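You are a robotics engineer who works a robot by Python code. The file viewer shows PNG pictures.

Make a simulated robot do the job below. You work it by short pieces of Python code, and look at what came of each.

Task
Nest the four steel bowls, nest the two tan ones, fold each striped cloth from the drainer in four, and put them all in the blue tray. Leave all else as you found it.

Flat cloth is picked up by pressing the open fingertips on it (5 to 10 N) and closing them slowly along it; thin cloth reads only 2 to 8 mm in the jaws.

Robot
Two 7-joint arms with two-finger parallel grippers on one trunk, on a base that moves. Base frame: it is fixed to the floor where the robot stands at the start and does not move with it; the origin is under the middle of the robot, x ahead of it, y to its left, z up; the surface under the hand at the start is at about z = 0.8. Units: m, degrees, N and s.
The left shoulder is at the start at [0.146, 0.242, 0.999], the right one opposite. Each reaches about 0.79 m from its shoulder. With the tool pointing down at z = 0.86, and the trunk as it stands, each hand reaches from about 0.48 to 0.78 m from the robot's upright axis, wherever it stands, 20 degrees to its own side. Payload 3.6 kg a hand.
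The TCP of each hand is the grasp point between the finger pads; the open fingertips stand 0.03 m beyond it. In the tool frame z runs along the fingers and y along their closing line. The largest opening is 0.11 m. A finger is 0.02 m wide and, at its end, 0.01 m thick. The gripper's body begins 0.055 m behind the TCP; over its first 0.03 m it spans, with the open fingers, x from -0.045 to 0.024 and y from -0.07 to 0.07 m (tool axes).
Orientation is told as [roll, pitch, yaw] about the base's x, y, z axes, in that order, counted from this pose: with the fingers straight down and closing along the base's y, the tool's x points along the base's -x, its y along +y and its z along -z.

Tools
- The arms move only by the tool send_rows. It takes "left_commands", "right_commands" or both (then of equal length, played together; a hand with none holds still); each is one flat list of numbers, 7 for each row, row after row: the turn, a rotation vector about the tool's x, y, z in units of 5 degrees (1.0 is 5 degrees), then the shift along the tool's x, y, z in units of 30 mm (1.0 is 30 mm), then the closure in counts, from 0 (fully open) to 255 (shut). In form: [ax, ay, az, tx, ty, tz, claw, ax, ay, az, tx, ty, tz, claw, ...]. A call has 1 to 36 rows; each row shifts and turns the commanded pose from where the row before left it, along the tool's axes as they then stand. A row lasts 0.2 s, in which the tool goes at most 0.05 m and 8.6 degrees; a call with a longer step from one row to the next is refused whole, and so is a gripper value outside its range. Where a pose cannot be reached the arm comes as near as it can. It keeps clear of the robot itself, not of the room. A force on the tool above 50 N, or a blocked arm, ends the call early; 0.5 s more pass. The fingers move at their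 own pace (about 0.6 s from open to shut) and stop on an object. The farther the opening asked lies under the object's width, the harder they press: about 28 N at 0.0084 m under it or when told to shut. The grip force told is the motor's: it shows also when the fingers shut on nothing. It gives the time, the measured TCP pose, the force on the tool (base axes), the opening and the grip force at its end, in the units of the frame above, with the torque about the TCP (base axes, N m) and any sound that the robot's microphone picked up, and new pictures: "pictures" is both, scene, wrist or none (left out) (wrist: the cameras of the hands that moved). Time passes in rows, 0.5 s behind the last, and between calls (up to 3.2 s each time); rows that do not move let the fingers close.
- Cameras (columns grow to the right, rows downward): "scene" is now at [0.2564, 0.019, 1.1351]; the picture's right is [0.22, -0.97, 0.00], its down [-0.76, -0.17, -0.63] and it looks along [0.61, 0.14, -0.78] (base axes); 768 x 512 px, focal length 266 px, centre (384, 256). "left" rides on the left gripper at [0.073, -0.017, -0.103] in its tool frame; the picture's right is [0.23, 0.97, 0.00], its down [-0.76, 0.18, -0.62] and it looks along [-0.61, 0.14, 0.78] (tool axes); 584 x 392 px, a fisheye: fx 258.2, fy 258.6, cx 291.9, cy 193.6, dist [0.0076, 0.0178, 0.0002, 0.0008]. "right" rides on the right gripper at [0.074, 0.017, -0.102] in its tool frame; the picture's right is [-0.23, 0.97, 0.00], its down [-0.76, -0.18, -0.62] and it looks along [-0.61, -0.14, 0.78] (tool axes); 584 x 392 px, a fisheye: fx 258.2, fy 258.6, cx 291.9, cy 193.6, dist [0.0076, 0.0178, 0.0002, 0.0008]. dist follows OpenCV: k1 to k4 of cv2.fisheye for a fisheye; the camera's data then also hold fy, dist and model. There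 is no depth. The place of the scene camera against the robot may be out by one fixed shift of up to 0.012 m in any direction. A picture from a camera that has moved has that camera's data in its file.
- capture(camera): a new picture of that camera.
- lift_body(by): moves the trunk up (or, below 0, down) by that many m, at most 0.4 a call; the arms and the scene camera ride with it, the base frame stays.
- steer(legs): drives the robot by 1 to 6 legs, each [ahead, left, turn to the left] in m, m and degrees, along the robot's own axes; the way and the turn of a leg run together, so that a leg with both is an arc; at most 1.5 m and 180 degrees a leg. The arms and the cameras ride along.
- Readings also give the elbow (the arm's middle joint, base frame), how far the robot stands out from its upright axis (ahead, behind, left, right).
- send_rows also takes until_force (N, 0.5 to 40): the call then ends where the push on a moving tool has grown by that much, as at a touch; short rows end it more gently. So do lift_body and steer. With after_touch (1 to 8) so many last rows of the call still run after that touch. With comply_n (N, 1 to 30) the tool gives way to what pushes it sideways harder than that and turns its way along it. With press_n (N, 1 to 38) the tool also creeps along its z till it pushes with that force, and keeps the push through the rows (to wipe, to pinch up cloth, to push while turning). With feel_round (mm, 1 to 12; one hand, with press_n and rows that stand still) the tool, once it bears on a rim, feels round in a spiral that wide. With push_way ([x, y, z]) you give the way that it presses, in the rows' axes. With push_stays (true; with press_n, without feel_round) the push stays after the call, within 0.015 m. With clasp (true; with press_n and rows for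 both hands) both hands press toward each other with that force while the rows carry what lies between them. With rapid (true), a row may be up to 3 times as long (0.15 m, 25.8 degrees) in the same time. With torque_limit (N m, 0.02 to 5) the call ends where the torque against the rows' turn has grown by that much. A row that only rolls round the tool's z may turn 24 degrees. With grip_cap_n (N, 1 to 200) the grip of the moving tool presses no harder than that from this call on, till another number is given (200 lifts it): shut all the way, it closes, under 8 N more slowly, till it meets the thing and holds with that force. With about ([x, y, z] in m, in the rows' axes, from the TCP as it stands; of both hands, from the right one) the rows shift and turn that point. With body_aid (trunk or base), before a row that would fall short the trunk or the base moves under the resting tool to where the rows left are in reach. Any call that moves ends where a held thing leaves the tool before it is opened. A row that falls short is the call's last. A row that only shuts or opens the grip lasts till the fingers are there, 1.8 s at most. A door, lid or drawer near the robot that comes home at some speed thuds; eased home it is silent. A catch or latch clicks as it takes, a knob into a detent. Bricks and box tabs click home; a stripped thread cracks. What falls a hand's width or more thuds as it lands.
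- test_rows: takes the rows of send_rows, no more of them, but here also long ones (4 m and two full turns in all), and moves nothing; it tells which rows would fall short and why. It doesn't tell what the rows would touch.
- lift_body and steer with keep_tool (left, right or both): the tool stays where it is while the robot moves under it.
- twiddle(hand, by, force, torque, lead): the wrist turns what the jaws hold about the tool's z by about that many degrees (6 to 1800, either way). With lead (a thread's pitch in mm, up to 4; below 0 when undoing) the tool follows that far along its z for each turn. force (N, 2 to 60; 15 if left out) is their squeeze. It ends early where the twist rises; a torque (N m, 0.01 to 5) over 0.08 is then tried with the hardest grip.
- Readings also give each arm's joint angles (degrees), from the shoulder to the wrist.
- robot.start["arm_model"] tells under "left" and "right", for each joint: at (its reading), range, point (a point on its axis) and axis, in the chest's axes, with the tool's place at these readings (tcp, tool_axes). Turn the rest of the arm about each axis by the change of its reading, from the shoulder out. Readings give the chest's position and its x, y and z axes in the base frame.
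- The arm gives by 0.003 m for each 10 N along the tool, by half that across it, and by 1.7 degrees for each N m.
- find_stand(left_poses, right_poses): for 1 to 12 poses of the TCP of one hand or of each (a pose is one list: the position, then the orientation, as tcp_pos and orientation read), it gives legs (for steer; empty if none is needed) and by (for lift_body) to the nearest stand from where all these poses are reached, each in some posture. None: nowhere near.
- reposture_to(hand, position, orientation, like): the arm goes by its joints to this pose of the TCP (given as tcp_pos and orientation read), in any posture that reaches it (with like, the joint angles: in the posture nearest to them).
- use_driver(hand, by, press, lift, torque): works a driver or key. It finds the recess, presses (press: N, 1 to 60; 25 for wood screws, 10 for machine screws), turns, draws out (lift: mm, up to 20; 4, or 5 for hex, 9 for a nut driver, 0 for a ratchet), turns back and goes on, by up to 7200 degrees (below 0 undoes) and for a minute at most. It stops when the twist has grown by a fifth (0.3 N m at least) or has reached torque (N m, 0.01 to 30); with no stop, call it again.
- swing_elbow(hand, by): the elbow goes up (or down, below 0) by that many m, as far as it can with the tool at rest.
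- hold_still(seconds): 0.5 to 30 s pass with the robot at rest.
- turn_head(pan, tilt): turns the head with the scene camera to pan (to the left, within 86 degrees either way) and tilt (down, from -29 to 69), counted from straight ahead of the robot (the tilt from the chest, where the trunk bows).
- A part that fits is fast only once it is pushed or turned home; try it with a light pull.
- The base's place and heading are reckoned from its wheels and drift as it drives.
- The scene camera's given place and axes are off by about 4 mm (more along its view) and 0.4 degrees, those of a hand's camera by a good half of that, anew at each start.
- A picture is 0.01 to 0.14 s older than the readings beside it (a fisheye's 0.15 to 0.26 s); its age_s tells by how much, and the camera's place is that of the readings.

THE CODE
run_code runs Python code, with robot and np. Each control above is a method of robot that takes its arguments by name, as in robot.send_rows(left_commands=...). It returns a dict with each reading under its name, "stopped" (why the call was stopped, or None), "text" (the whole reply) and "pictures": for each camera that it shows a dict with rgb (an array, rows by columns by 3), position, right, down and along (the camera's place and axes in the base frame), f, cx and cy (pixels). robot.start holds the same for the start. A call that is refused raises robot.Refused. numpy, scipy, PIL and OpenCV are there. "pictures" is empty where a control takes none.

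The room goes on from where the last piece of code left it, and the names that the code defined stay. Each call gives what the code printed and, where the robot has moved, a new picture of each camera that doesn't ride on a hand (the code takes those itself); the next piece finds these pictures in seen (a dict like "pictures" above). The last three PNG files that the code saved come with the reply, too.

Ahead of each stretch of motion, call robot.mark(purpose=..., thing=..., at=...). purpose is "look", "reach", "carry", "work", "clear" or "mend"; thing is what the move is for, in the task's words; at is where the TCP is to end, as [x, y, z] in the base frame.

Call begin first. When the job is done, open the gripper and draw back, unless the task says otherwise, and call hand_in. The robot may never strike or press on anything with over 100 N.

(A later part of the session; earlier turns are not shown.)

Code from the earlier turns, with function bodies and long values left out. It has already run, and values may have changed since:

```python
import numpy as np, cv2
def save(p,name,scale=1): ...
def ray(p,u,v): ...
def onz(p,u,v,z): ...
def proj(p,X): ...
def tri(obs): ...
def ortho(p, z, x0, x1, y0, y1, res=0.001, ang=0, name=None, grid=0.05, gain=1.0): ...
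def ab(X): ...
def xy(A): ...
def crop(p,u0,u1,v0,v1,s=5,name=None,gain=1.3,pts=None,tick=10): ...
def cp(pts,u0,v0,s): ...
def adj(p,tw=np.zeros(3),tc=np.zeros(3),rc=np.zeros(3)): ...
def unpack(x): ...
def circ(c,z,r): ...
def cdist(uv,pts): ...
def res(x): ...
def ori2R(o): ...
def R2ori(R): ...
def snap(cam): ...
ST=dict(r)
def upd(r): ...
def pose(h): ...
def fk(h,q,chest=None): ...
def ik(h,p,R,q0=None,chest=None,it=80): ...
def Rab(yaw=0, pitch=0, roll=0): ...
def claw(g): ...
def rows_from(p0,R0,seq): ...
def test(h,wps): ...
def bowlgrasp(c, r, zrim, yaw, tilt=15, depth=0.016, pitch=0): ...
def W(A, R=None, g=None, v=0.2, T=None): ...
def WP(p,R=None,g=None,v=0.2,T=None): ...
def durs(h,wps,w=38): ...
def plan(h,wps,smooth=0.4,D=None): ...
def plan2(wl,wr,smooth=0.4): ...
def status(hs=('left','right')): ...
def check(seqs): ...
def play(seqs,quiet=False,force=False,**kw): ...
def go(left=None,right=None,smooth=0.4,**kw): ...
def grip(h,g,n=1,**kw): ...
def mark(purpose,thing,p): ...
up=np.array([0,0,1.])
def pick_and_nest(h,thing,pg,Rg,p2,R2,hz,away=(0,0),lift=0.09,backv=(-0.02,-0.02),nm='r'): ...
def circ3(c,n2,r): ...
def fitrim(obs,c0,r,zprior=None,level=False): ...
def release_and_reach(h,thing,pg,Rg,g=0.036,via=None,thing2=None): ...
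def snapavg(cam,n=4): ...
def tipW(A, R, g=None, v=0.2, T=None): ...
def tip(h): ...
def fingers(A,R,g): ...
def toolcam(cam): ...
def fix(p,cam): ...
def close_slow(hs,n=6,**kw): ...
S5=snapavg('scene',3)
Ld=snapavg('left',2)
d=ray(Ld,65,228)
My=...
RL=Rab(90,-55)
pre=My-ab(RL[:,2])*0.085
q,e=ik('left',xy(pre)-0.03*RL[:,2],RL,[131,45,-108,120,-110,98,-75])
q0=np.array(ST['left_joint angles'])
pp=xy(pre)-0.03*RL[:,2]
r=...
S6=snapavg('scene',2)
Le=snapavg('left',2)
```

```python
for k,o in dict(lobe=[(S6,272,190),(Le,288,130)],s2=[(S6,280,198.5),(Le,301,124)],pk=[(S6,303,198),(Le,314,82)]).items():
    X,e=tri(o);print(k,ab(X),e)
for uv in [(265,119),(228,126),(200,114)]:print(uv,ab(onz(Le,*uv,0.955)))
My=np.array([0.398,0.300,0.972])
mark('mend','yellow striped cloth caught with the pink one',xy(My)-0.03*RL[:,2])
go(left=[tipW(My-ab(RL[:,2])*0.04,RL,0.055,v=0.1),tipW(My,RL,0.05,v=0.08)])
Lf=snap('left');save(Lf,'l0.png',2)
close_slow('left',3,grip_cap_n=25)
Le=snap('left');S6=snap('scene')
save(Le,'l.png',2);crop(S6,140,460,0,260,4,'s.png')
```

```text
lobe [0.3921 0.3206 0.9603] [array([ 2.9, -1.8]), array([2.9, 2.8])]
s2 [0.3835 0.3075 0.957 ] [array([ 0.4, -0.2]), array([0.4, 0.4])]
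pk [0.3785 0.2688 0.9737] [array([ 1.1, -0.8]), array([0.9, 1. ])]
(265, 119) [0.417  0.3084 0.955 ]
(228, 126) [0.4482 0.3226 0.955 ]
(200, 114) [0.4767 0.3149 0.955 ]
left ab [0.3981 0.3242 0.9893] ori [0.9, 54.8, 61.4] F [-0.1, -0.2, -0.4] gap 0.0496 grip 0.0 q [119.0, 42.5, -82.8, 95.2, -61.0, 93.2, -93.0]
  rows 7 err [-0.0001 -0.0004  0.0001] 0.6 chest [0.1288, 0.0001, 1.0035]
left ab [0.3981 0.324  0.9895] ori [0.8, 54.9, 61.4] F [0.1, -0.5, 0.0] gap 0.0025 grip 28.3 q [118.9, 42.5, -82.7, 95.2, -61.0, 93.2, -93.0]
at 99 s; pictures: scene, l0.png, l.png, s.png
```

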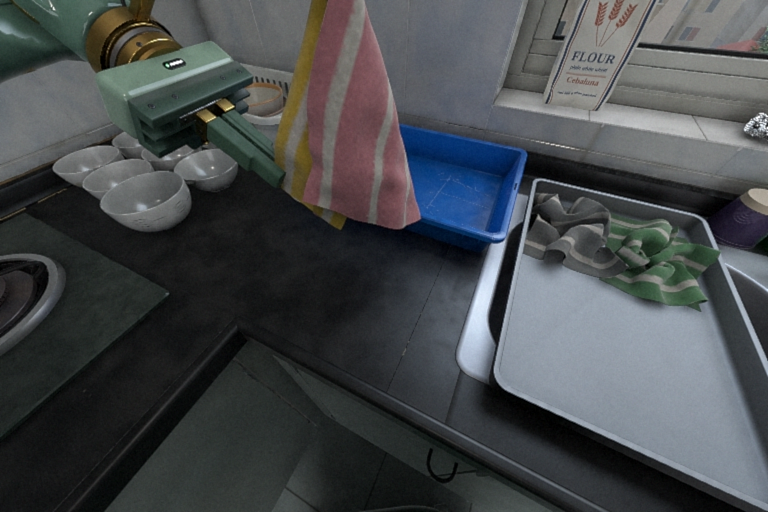

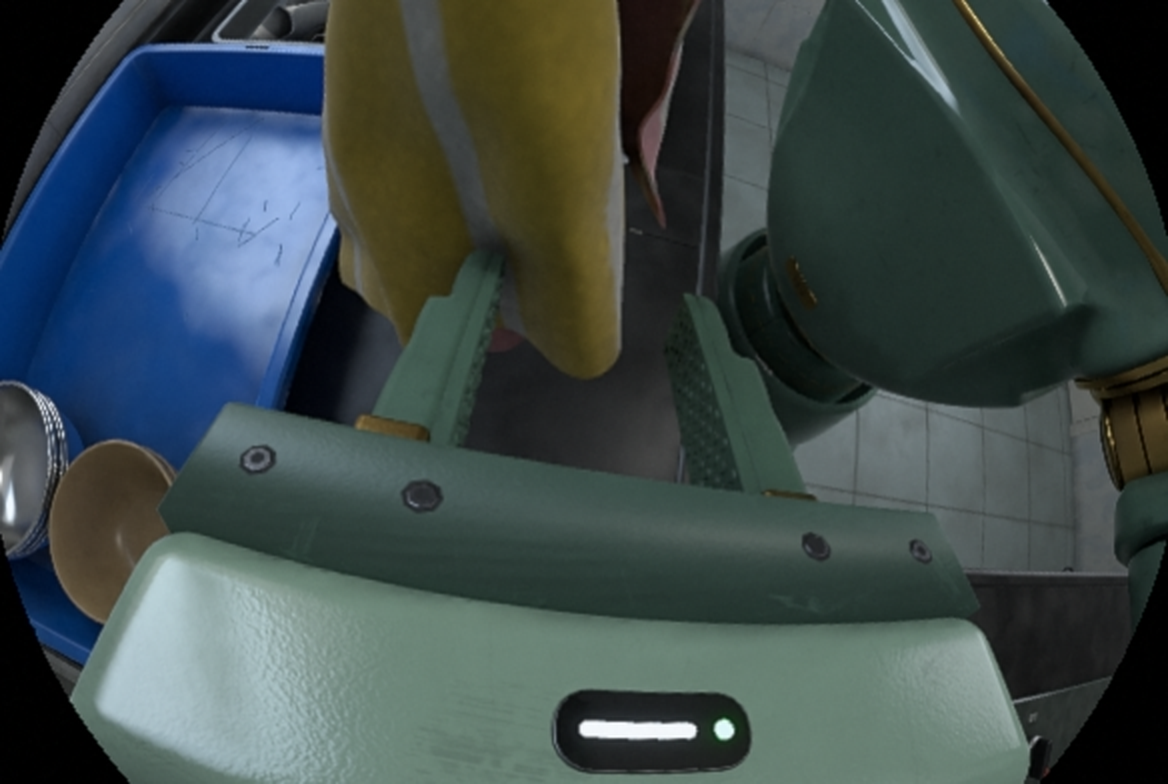

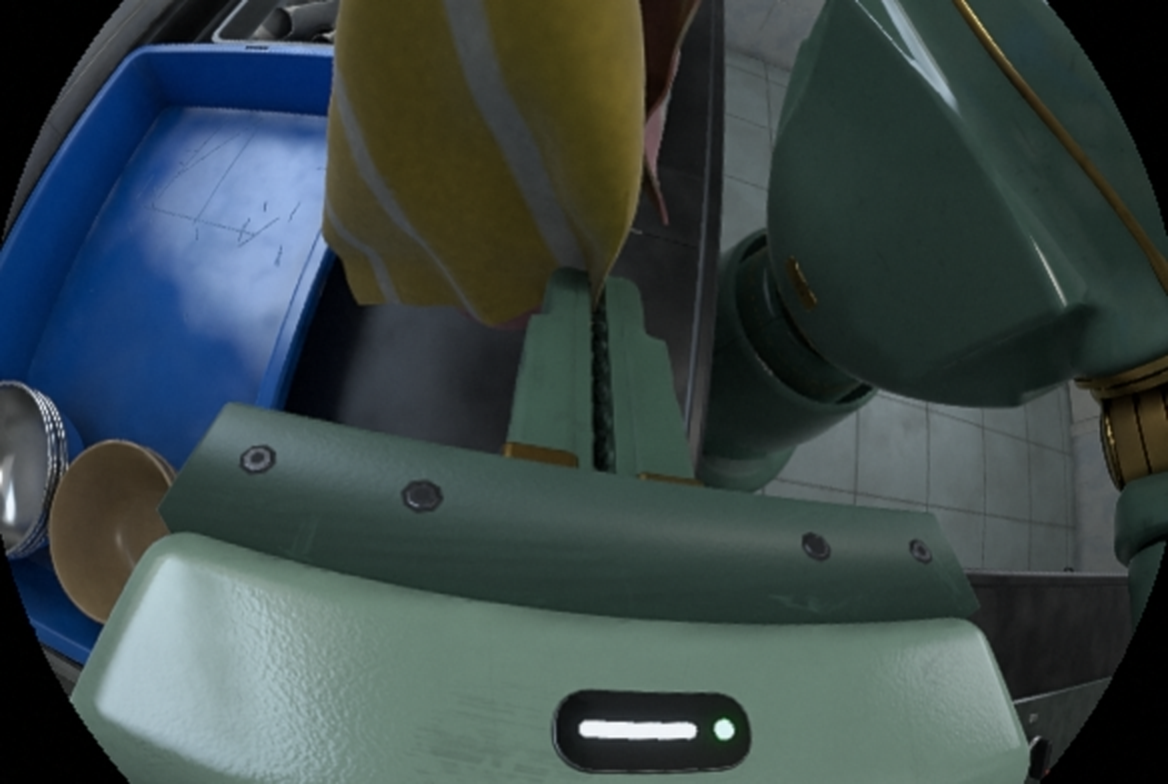

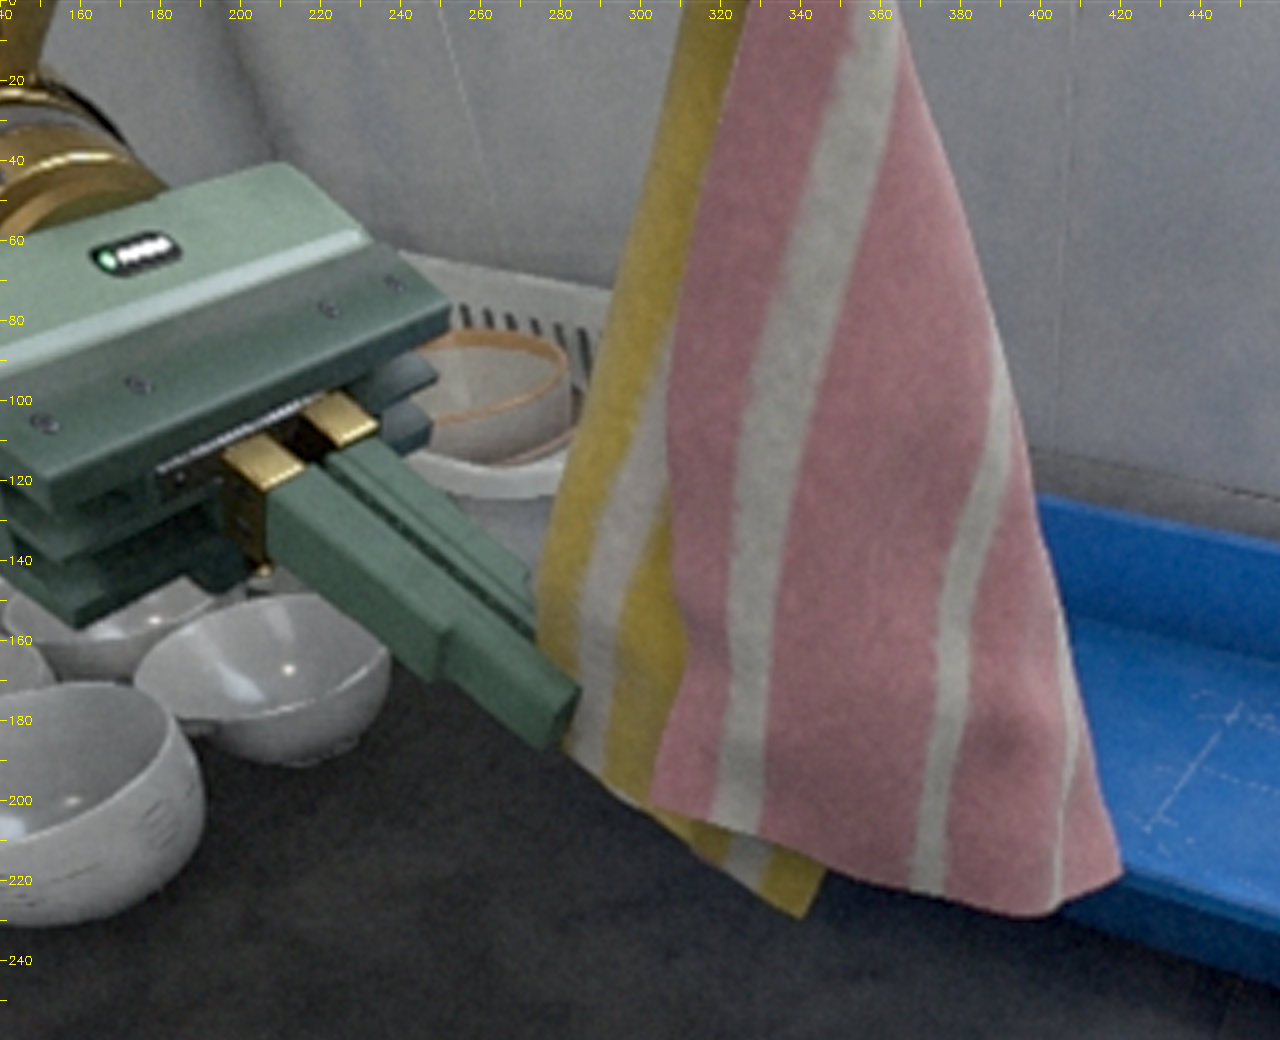

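```python
Rr_=pose('right')[1]
wl=[tipW((0.41,0.37,1.01),RL,v=0.1)];wr=[tipW((0.42,0.21,1.08),Rr_,v=0.1)]
mark('mend','yellow striped cloth caught with the pink one',wl[-1]['p'])
go(left=wl,right=wr)
grip('right',0,n=2,grip_cap_n=3)
wl=[tipW((0.41,0.42,1.0),RL,v=0.025)]
mark('mend','yellow striped cloth caught with the pink one',wl[-1]['p'])
go(left=wl,smooth=0,until_force=7)
status(['right'])
S6=snap('scene');Rd=snap('right');Le=snap('left')
save(Rd,'r.png',2);save(Le,'l.png',2)
```

```text
left ab [0.4104 0.3932 1.0276] ori [-0.8, 55.3, 59.5] F [-3.1, -6.6, 1.6] gap 0.0025 grip 28.1 q [123.3, 41.4, -83.8, 78.7, -65.7, 111.9, -108.8]
right ab [0.4103 0.1977 1.1038] ori [0.2, -35.5, 25.6] F [2.8, 6.1, -1.9] gap 0.0021 grip 27.9 q [147.8, 26.5, -73.7, 114.9, -114.0, 109.5, -146.2]
  rows 7 err [-0.0003 -0.0014  0.0004] 0.6 chest [0.1289, 0.0, 1.0035]
  rows 7 err [ 0.001   0.0016 -0.0007] 0.4 chest [0.1289, 0.0, 1.0035]
right ab [0.4104 0.1961 1.1044] ori [-0.1, -35.2, 25.8] F [0.2, -0.1, -0.3] gap 0.0021 grip 3.6 q [148.0, 26.6, -73.8, 114.8, -113.7, 109.8, -146.7]
left ab [0.4102 0.4447 1.018 ] ori [0.4, 54.9, 60.6] F [0.2, -0.7, -0.1] gap 0.0025 grip 28.7 q [124.8, 41.3, -89.2, 68.6, -70.4, 122.8, -122.4]
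  rows 11 err [ 0.0002 -0.      0.0008] 0.3 chest [0.1283, 0.0001, 1.0042]
right ab [0.4104 0.1961 1.1045] ori [-0.1, -35.2, 25.8] F [0.0, 0.0, 0.0] gap 0.0021 grip 3.6 q [147.9, 26.6, -73.8, 114.9, -113.8, 109.8, -146.6]
at 106 s; pictures: scene, r.png, l.png
```

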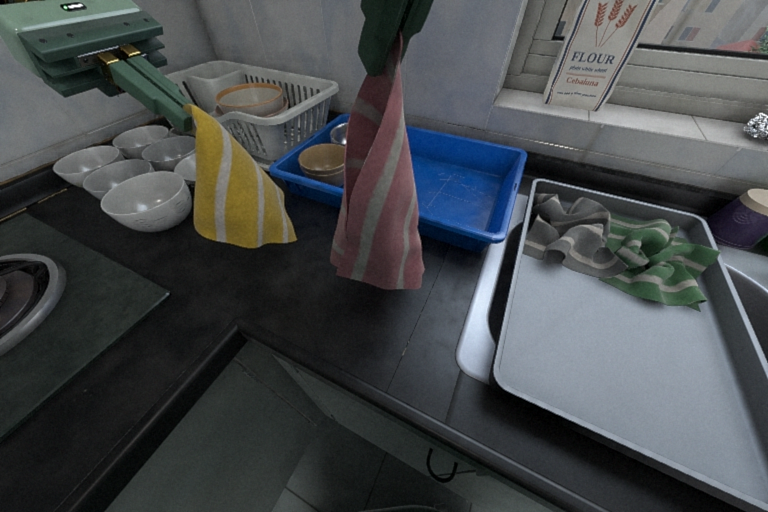

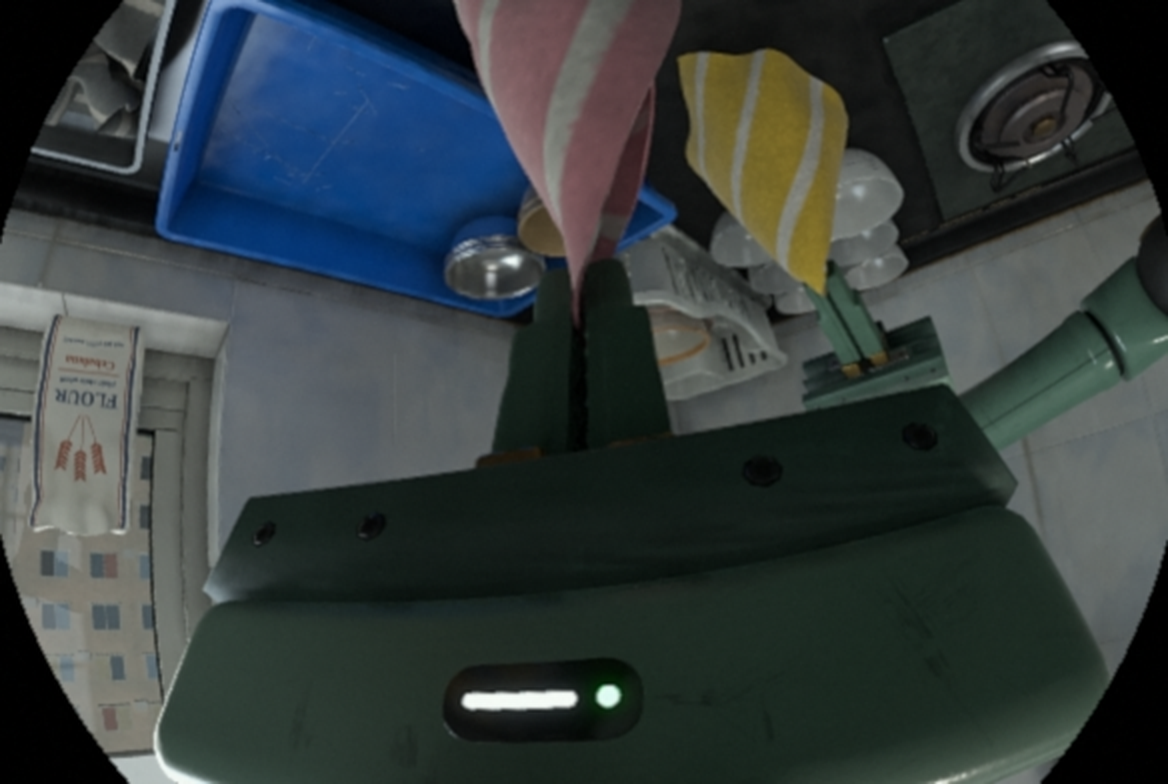

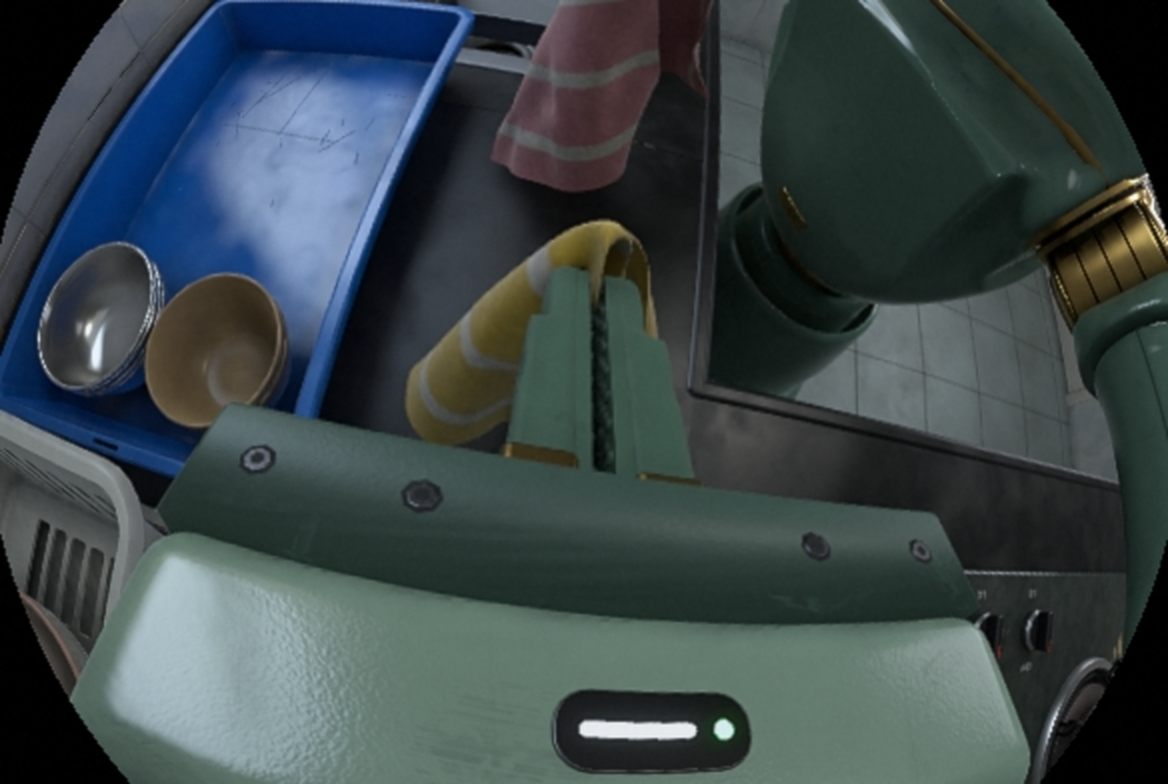

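```python
upd(robot.send_rows(right_commands=[0,0,0,0,0,0,255],grip_cap_n=22))
wl=[tipW((0.445,0.475,0.975),Rab(80,-30),v=0.12),tipW((0.40,0.48,0.895),Rab(70,-12),v=0.12),tipW((0.30,0.475,0.822),Rab(60,0),v=0.12)]
mark('mend','yellow striped cloth caught with the pink one',wl[-1]['p'])
go(left=wl)
S7=snap('scene');Le=snap('left')
save(Le,'l.png',2);crop(S7,60,460,0,340,3.5,'s.png')
```

```text
left ab [0.2993 0.474  0.8518] ori [0.2, 0.1, 30.8] F [0.1, -0.2, 0.3] gap 0.0025 grip 28.1 q [130.5, 59.6, -104.7, 120.0, -113.7, 105.8, -123.8]
  rows 15 err [-0.0011 -0.0005 -0.0002] 0.4 chest [0.1283, 0.0001, 1.0042]
at 112 s; pictures: scene, l.png, s.png
```

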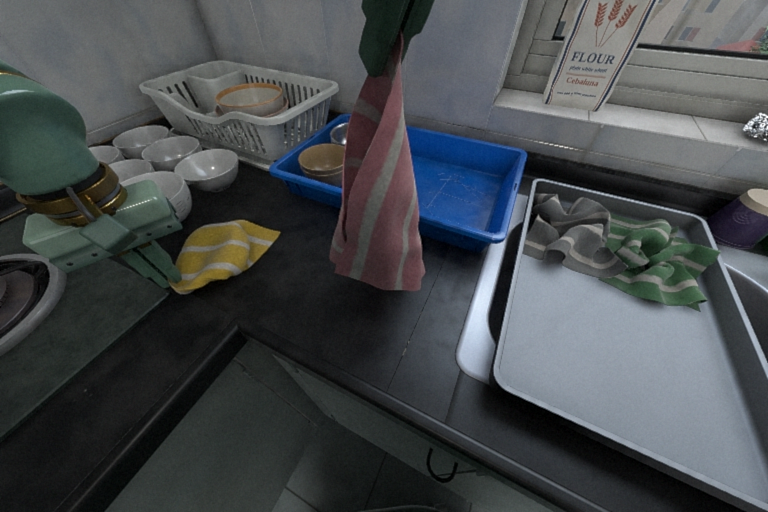

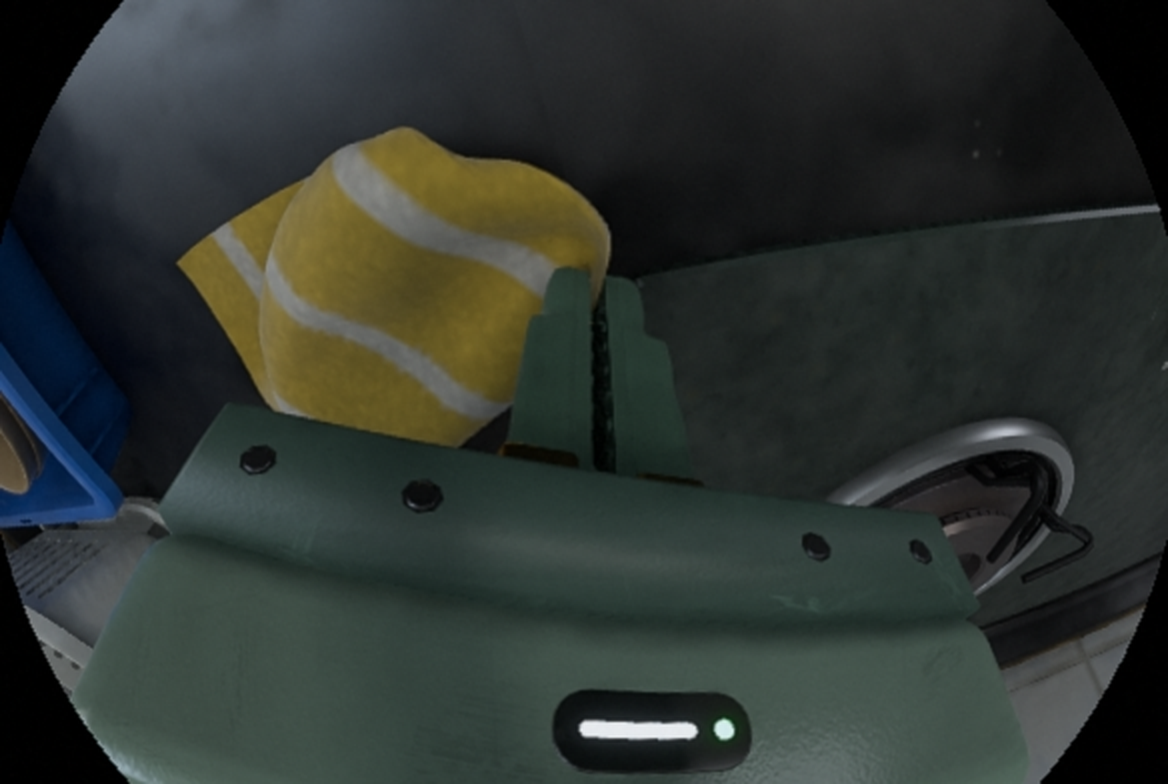

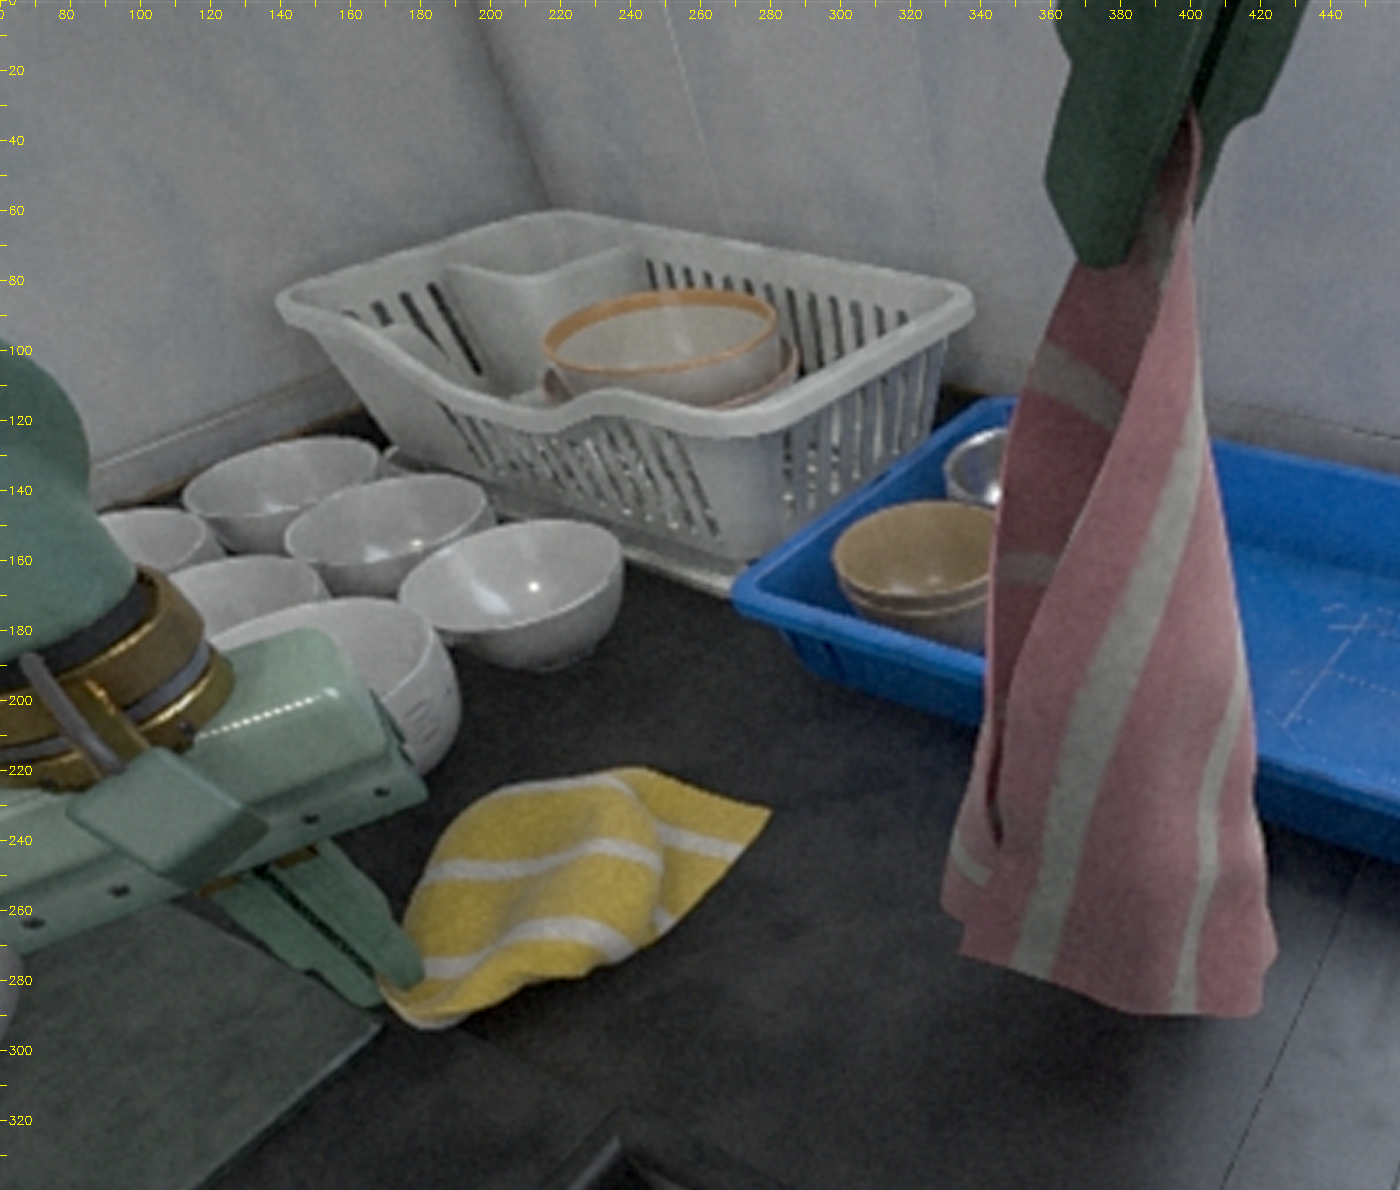

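```python
p,R=pose('left')
mark('clear','yellow striped cloth',p+0.06*up)
play({'left':[(p,R,0.02),(p+0.004*up,R,0.028)]},quiet=True,force=True)
RL=Rab(90,-72)
pre=np.array([0.362,0.315,0.955])
wl=[tipW((0.30,0.47,0.88),Rab(62,-8),0.035,v=0.15),tipW(pre+[0,0.04,0],Rab(85,-60),0.04,v=0.15),tipW(pre,RL,0.04,v=0.12)]
mark('reach','pink striped cloth',wl[-1]['p'])
go(left=wl)
S7=snapavg('scene',2);Le=snapavg('left',2)
crop(Le,120,460,0,240,4,'l.png');crop(S7,140,460,0,340,3.5,'s.png')
```

```text
left ab [0.3622 0.3443 0.9647] ori [0.7, 72.3, 60.9] F [0.1, -0.4, -0.2] gap 0.0405 grip 0.0 q [110.0, 52.3, -84.3, 100.2, -45.7, 88.8, -105.2]
  rows 13 err [0.0006 0.0006 0.0004] 0.5 chest [0.1284, 0.0001, 1.0039]
at 116 s; pictures: scene, l.png, s.png
```

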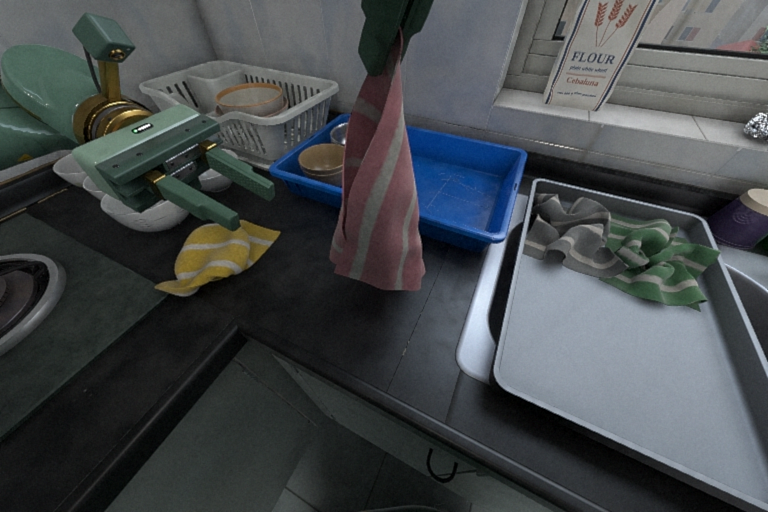

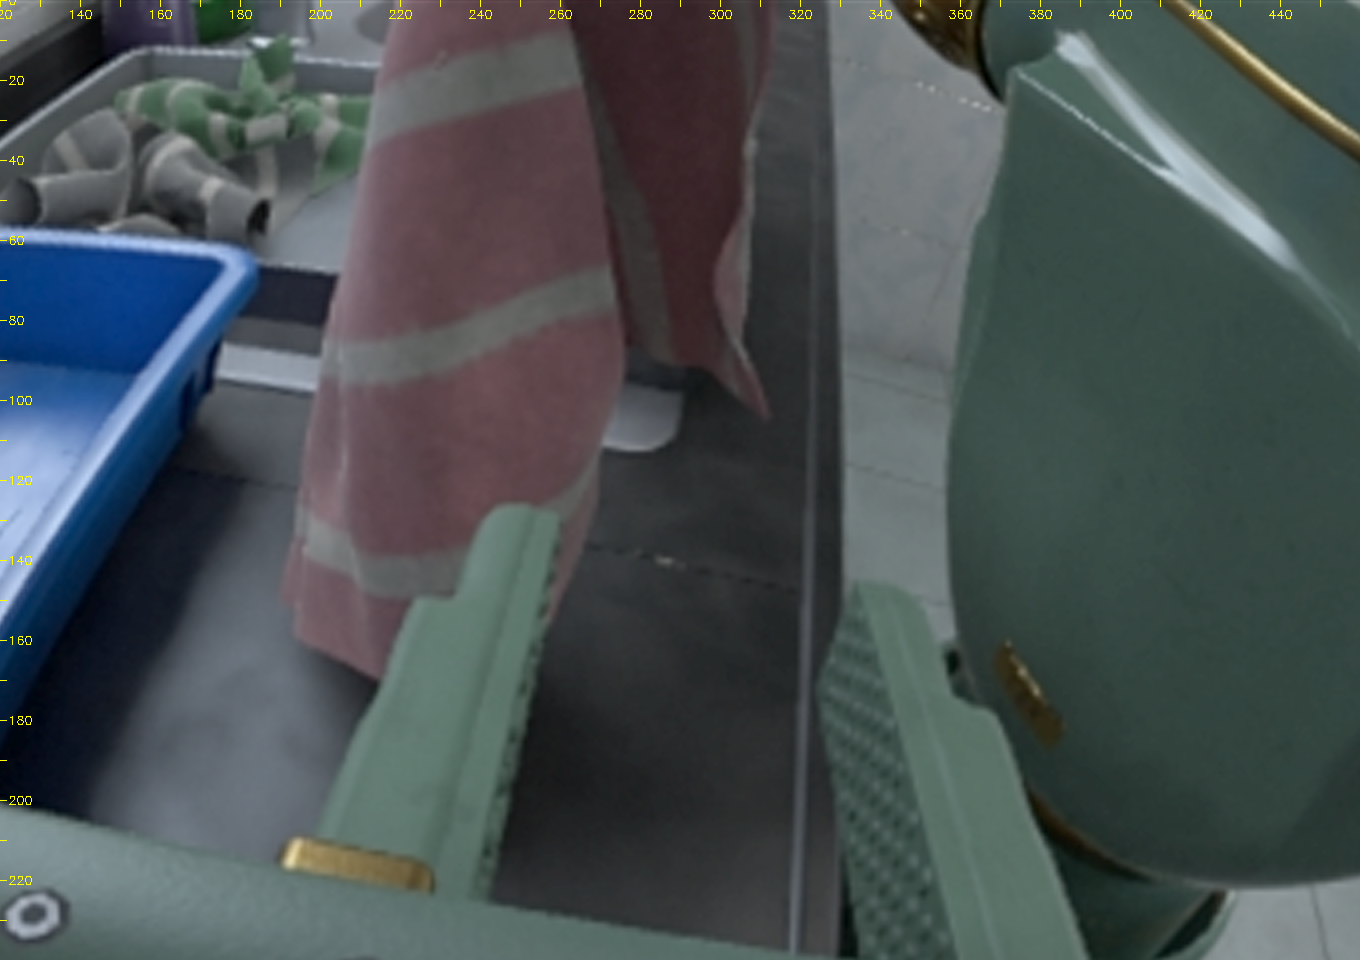

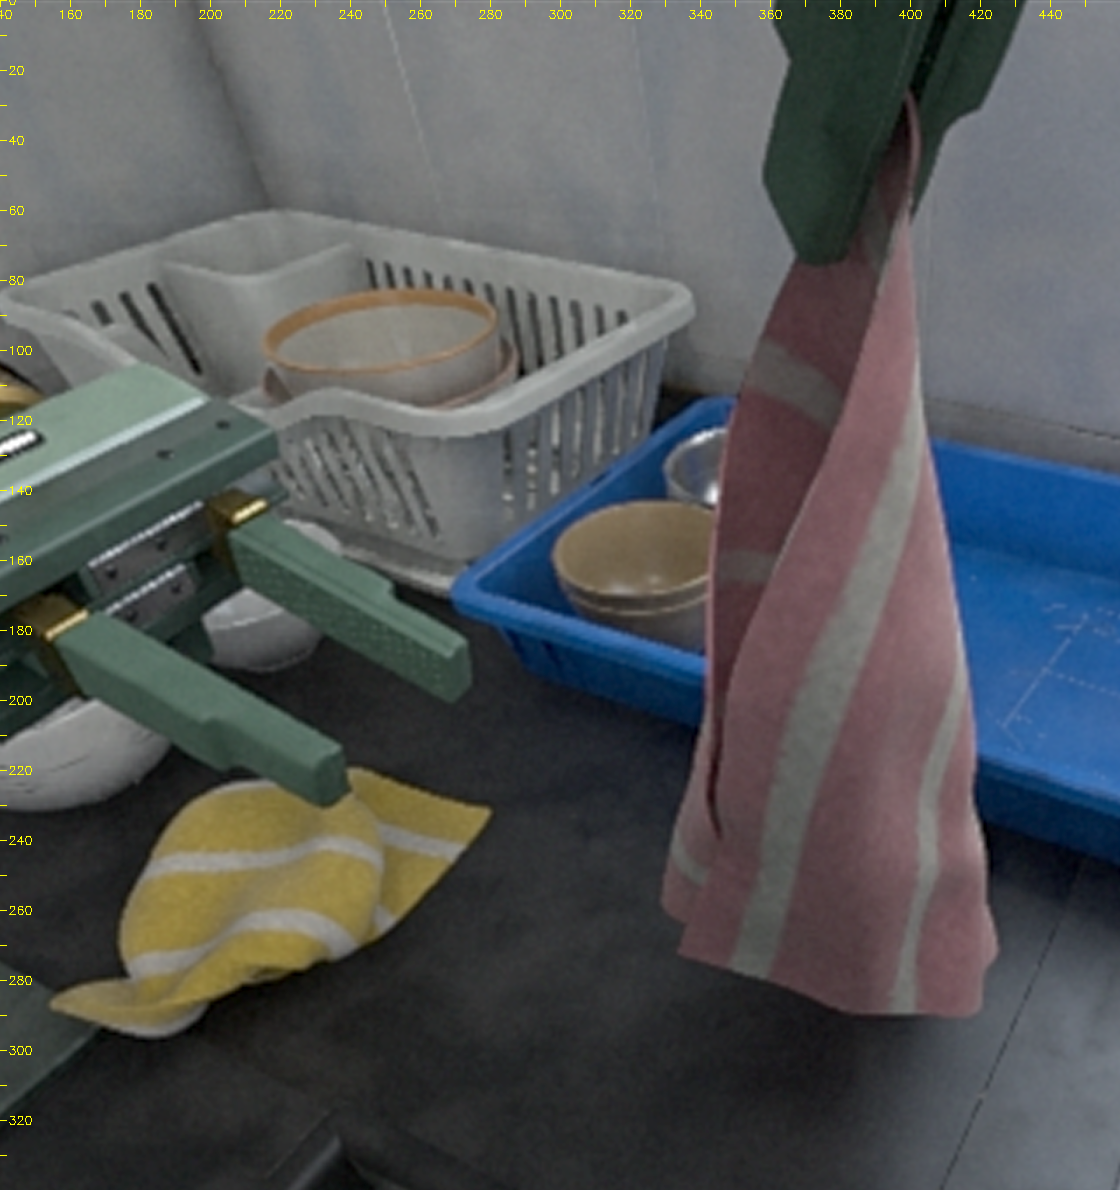

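```python
C2,e=tri([(S7,334,272),(Le,312,105)]);C2=ab(C2);print(C2,e,np.linalg.norm(C2-tip('right')))
X,e=tri([(S7,354,278),(Le,303,93)]);print(ab(X),e)
X,e=tri([(S7,341.5,215),(Le,274,74)]);print(ab(X),e)
M=C2+[0.003,-0.02,0.008]
mark('reach','pink striped cloth',xy(M)-0.03*RL[:,2])
go(left=[tipW(M+[0,0.04,0.006],RL,0.028,v=0.1),tipW(M,RL,0.028,v=0.07)])
Lf=snap('left');crop(Lf,180,420,0,220,4,'l0.png');crop(snap('scene'),240,460,150,340,4,'s.png')
```

```text
[0.3432 0.2221 0.924 ] [array([ 0.7, -0.7]), array([0.8, 0.7])] 0.17427087386078374
[0.3497 0.2021 0.9202] [array([ 2.3, -2.5]), array([2.5, 2.3])]
[0.385  0.2351 0.9567] [array([-0.9,  1.2]), array([-1.2, -1.4])]
left ab [0.3474 0.2309 0.9408] ori [-0.4, 71.8, 60.1] F [0.4, 0.1, -0.1] gap 0.0283 grip 0.0 q [107.8, 46.7, -85.8, 117.5, -43.0, 61.2, -88.2]
  rows 9 err [ 0.0012 -0.0004 -0.0005] 0.2 chest [0.1282, -0.0, 1.0045]
at 118 s; pictures: scene, l0.png, s.png
```

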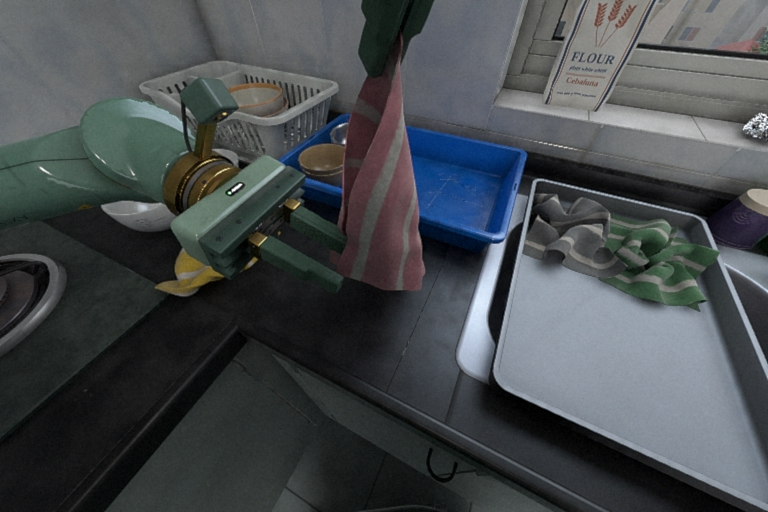

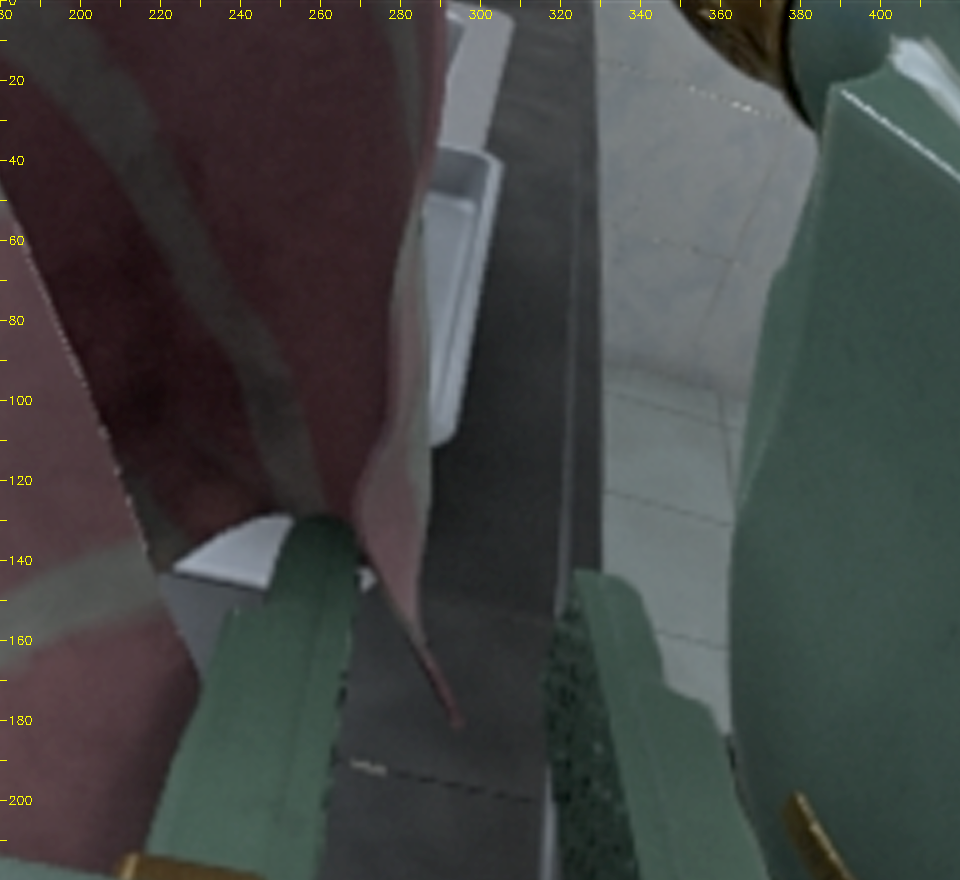

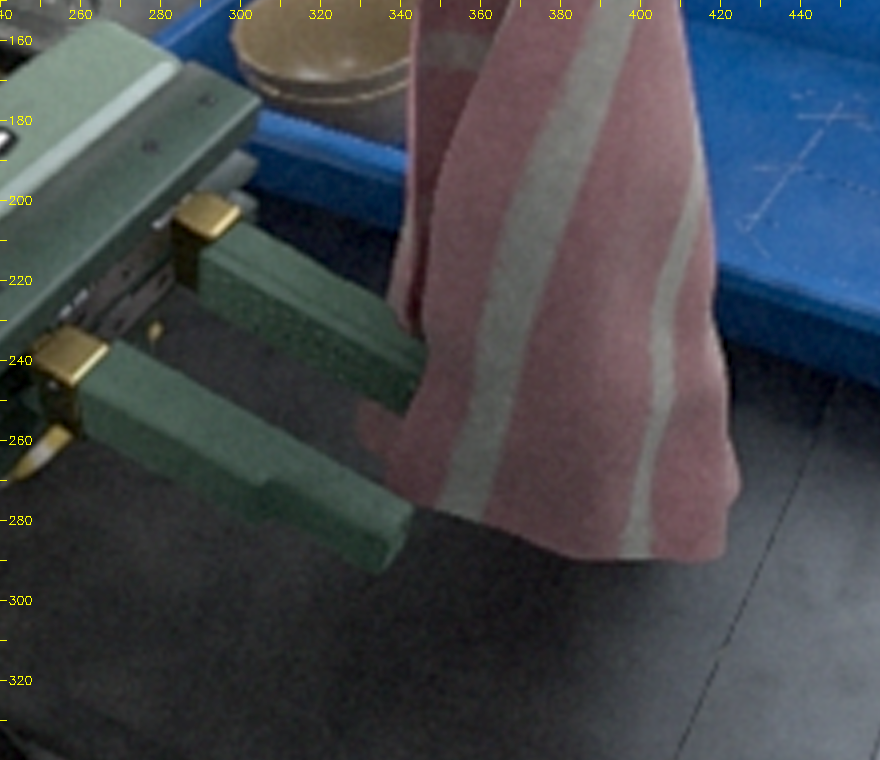

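```python
S8=snapavg('scene',2);Lf=snapavg('left',2)
p,R=pose('left')
pts=fingers(tip('left'),R,0.0283+0.0034)
crop(S8,290,390,210,310,10,'s.png',pts=proj(S8,pts))
X,e=tri([(S8,336,273.5),(Lf,295,182)]);print(R.T@(X-p),e)
X,e=tri([(Le,312,105),(Lf,295,182)]);print(R.T@(X-p),e)
```

```text
[-0.0124  0.0041  0.0165] [array([ 1.4, -1. ]), array([2.1, 2. ])]
[-0.0154  0.0042  0.0221] [array([-0.6, -0.2]), array([1. , 0.2])]
at 118 s; pictures: s.png
```

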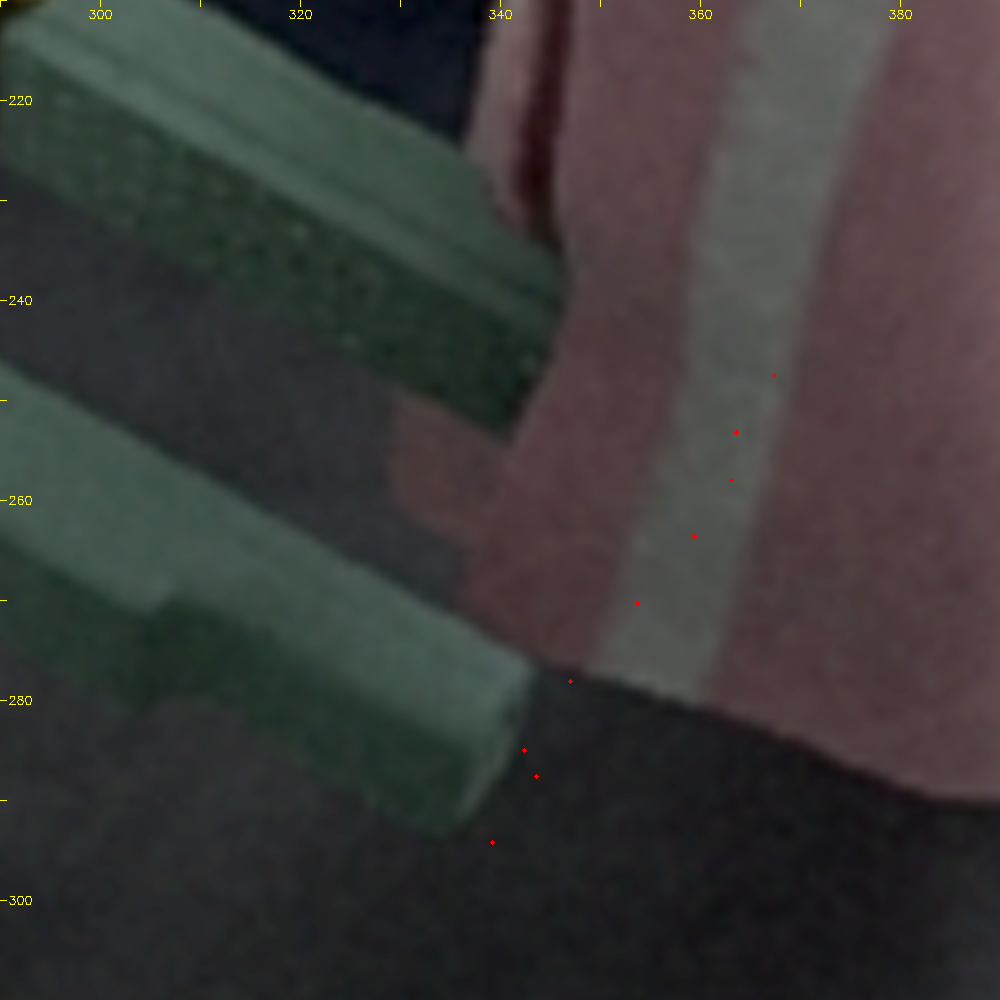

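```python
p,R=pose('left');p1=p+R@np.array([-0.003,0,0.011])
mark('reach','pink striped cloth',p1)
play({'left':[((p+p1)/2,R,0.028),(p1,R,0.024),(p1,R,0.012),(p1,R,0),(p1,R,0)]},force=True,grip_cap_n=22)
Lf=snap('left');crop(Lf,180,420,0,220,4,'l0.png');crop(snap('scene'),240,460,150,340,4,'s.png')
print(tip('left'),tip('right'),np.linalg.norm(tip('left')-tip('right')))
```

```text
left ab [0.3472 0.2209 0.9348] ori [0.1, 71.9, 60.6] F [0.1, 0.0, 0.0] gap 0.0019 grip 25.5 q [107.0, 45.6, -86.2, 118.2, -43.4, 59.1, -87.0]
  rows 5 err [-0.0004 -0.0003  0.0003] 0.2 chest [0.1281, -0.0, 1.0045]
[0.3472 0.1924 0.9255] [0.4201 0.2101 1.0798] 0.17156429841090326
at 125 s; pictures: scene, l0.png, s.png
```

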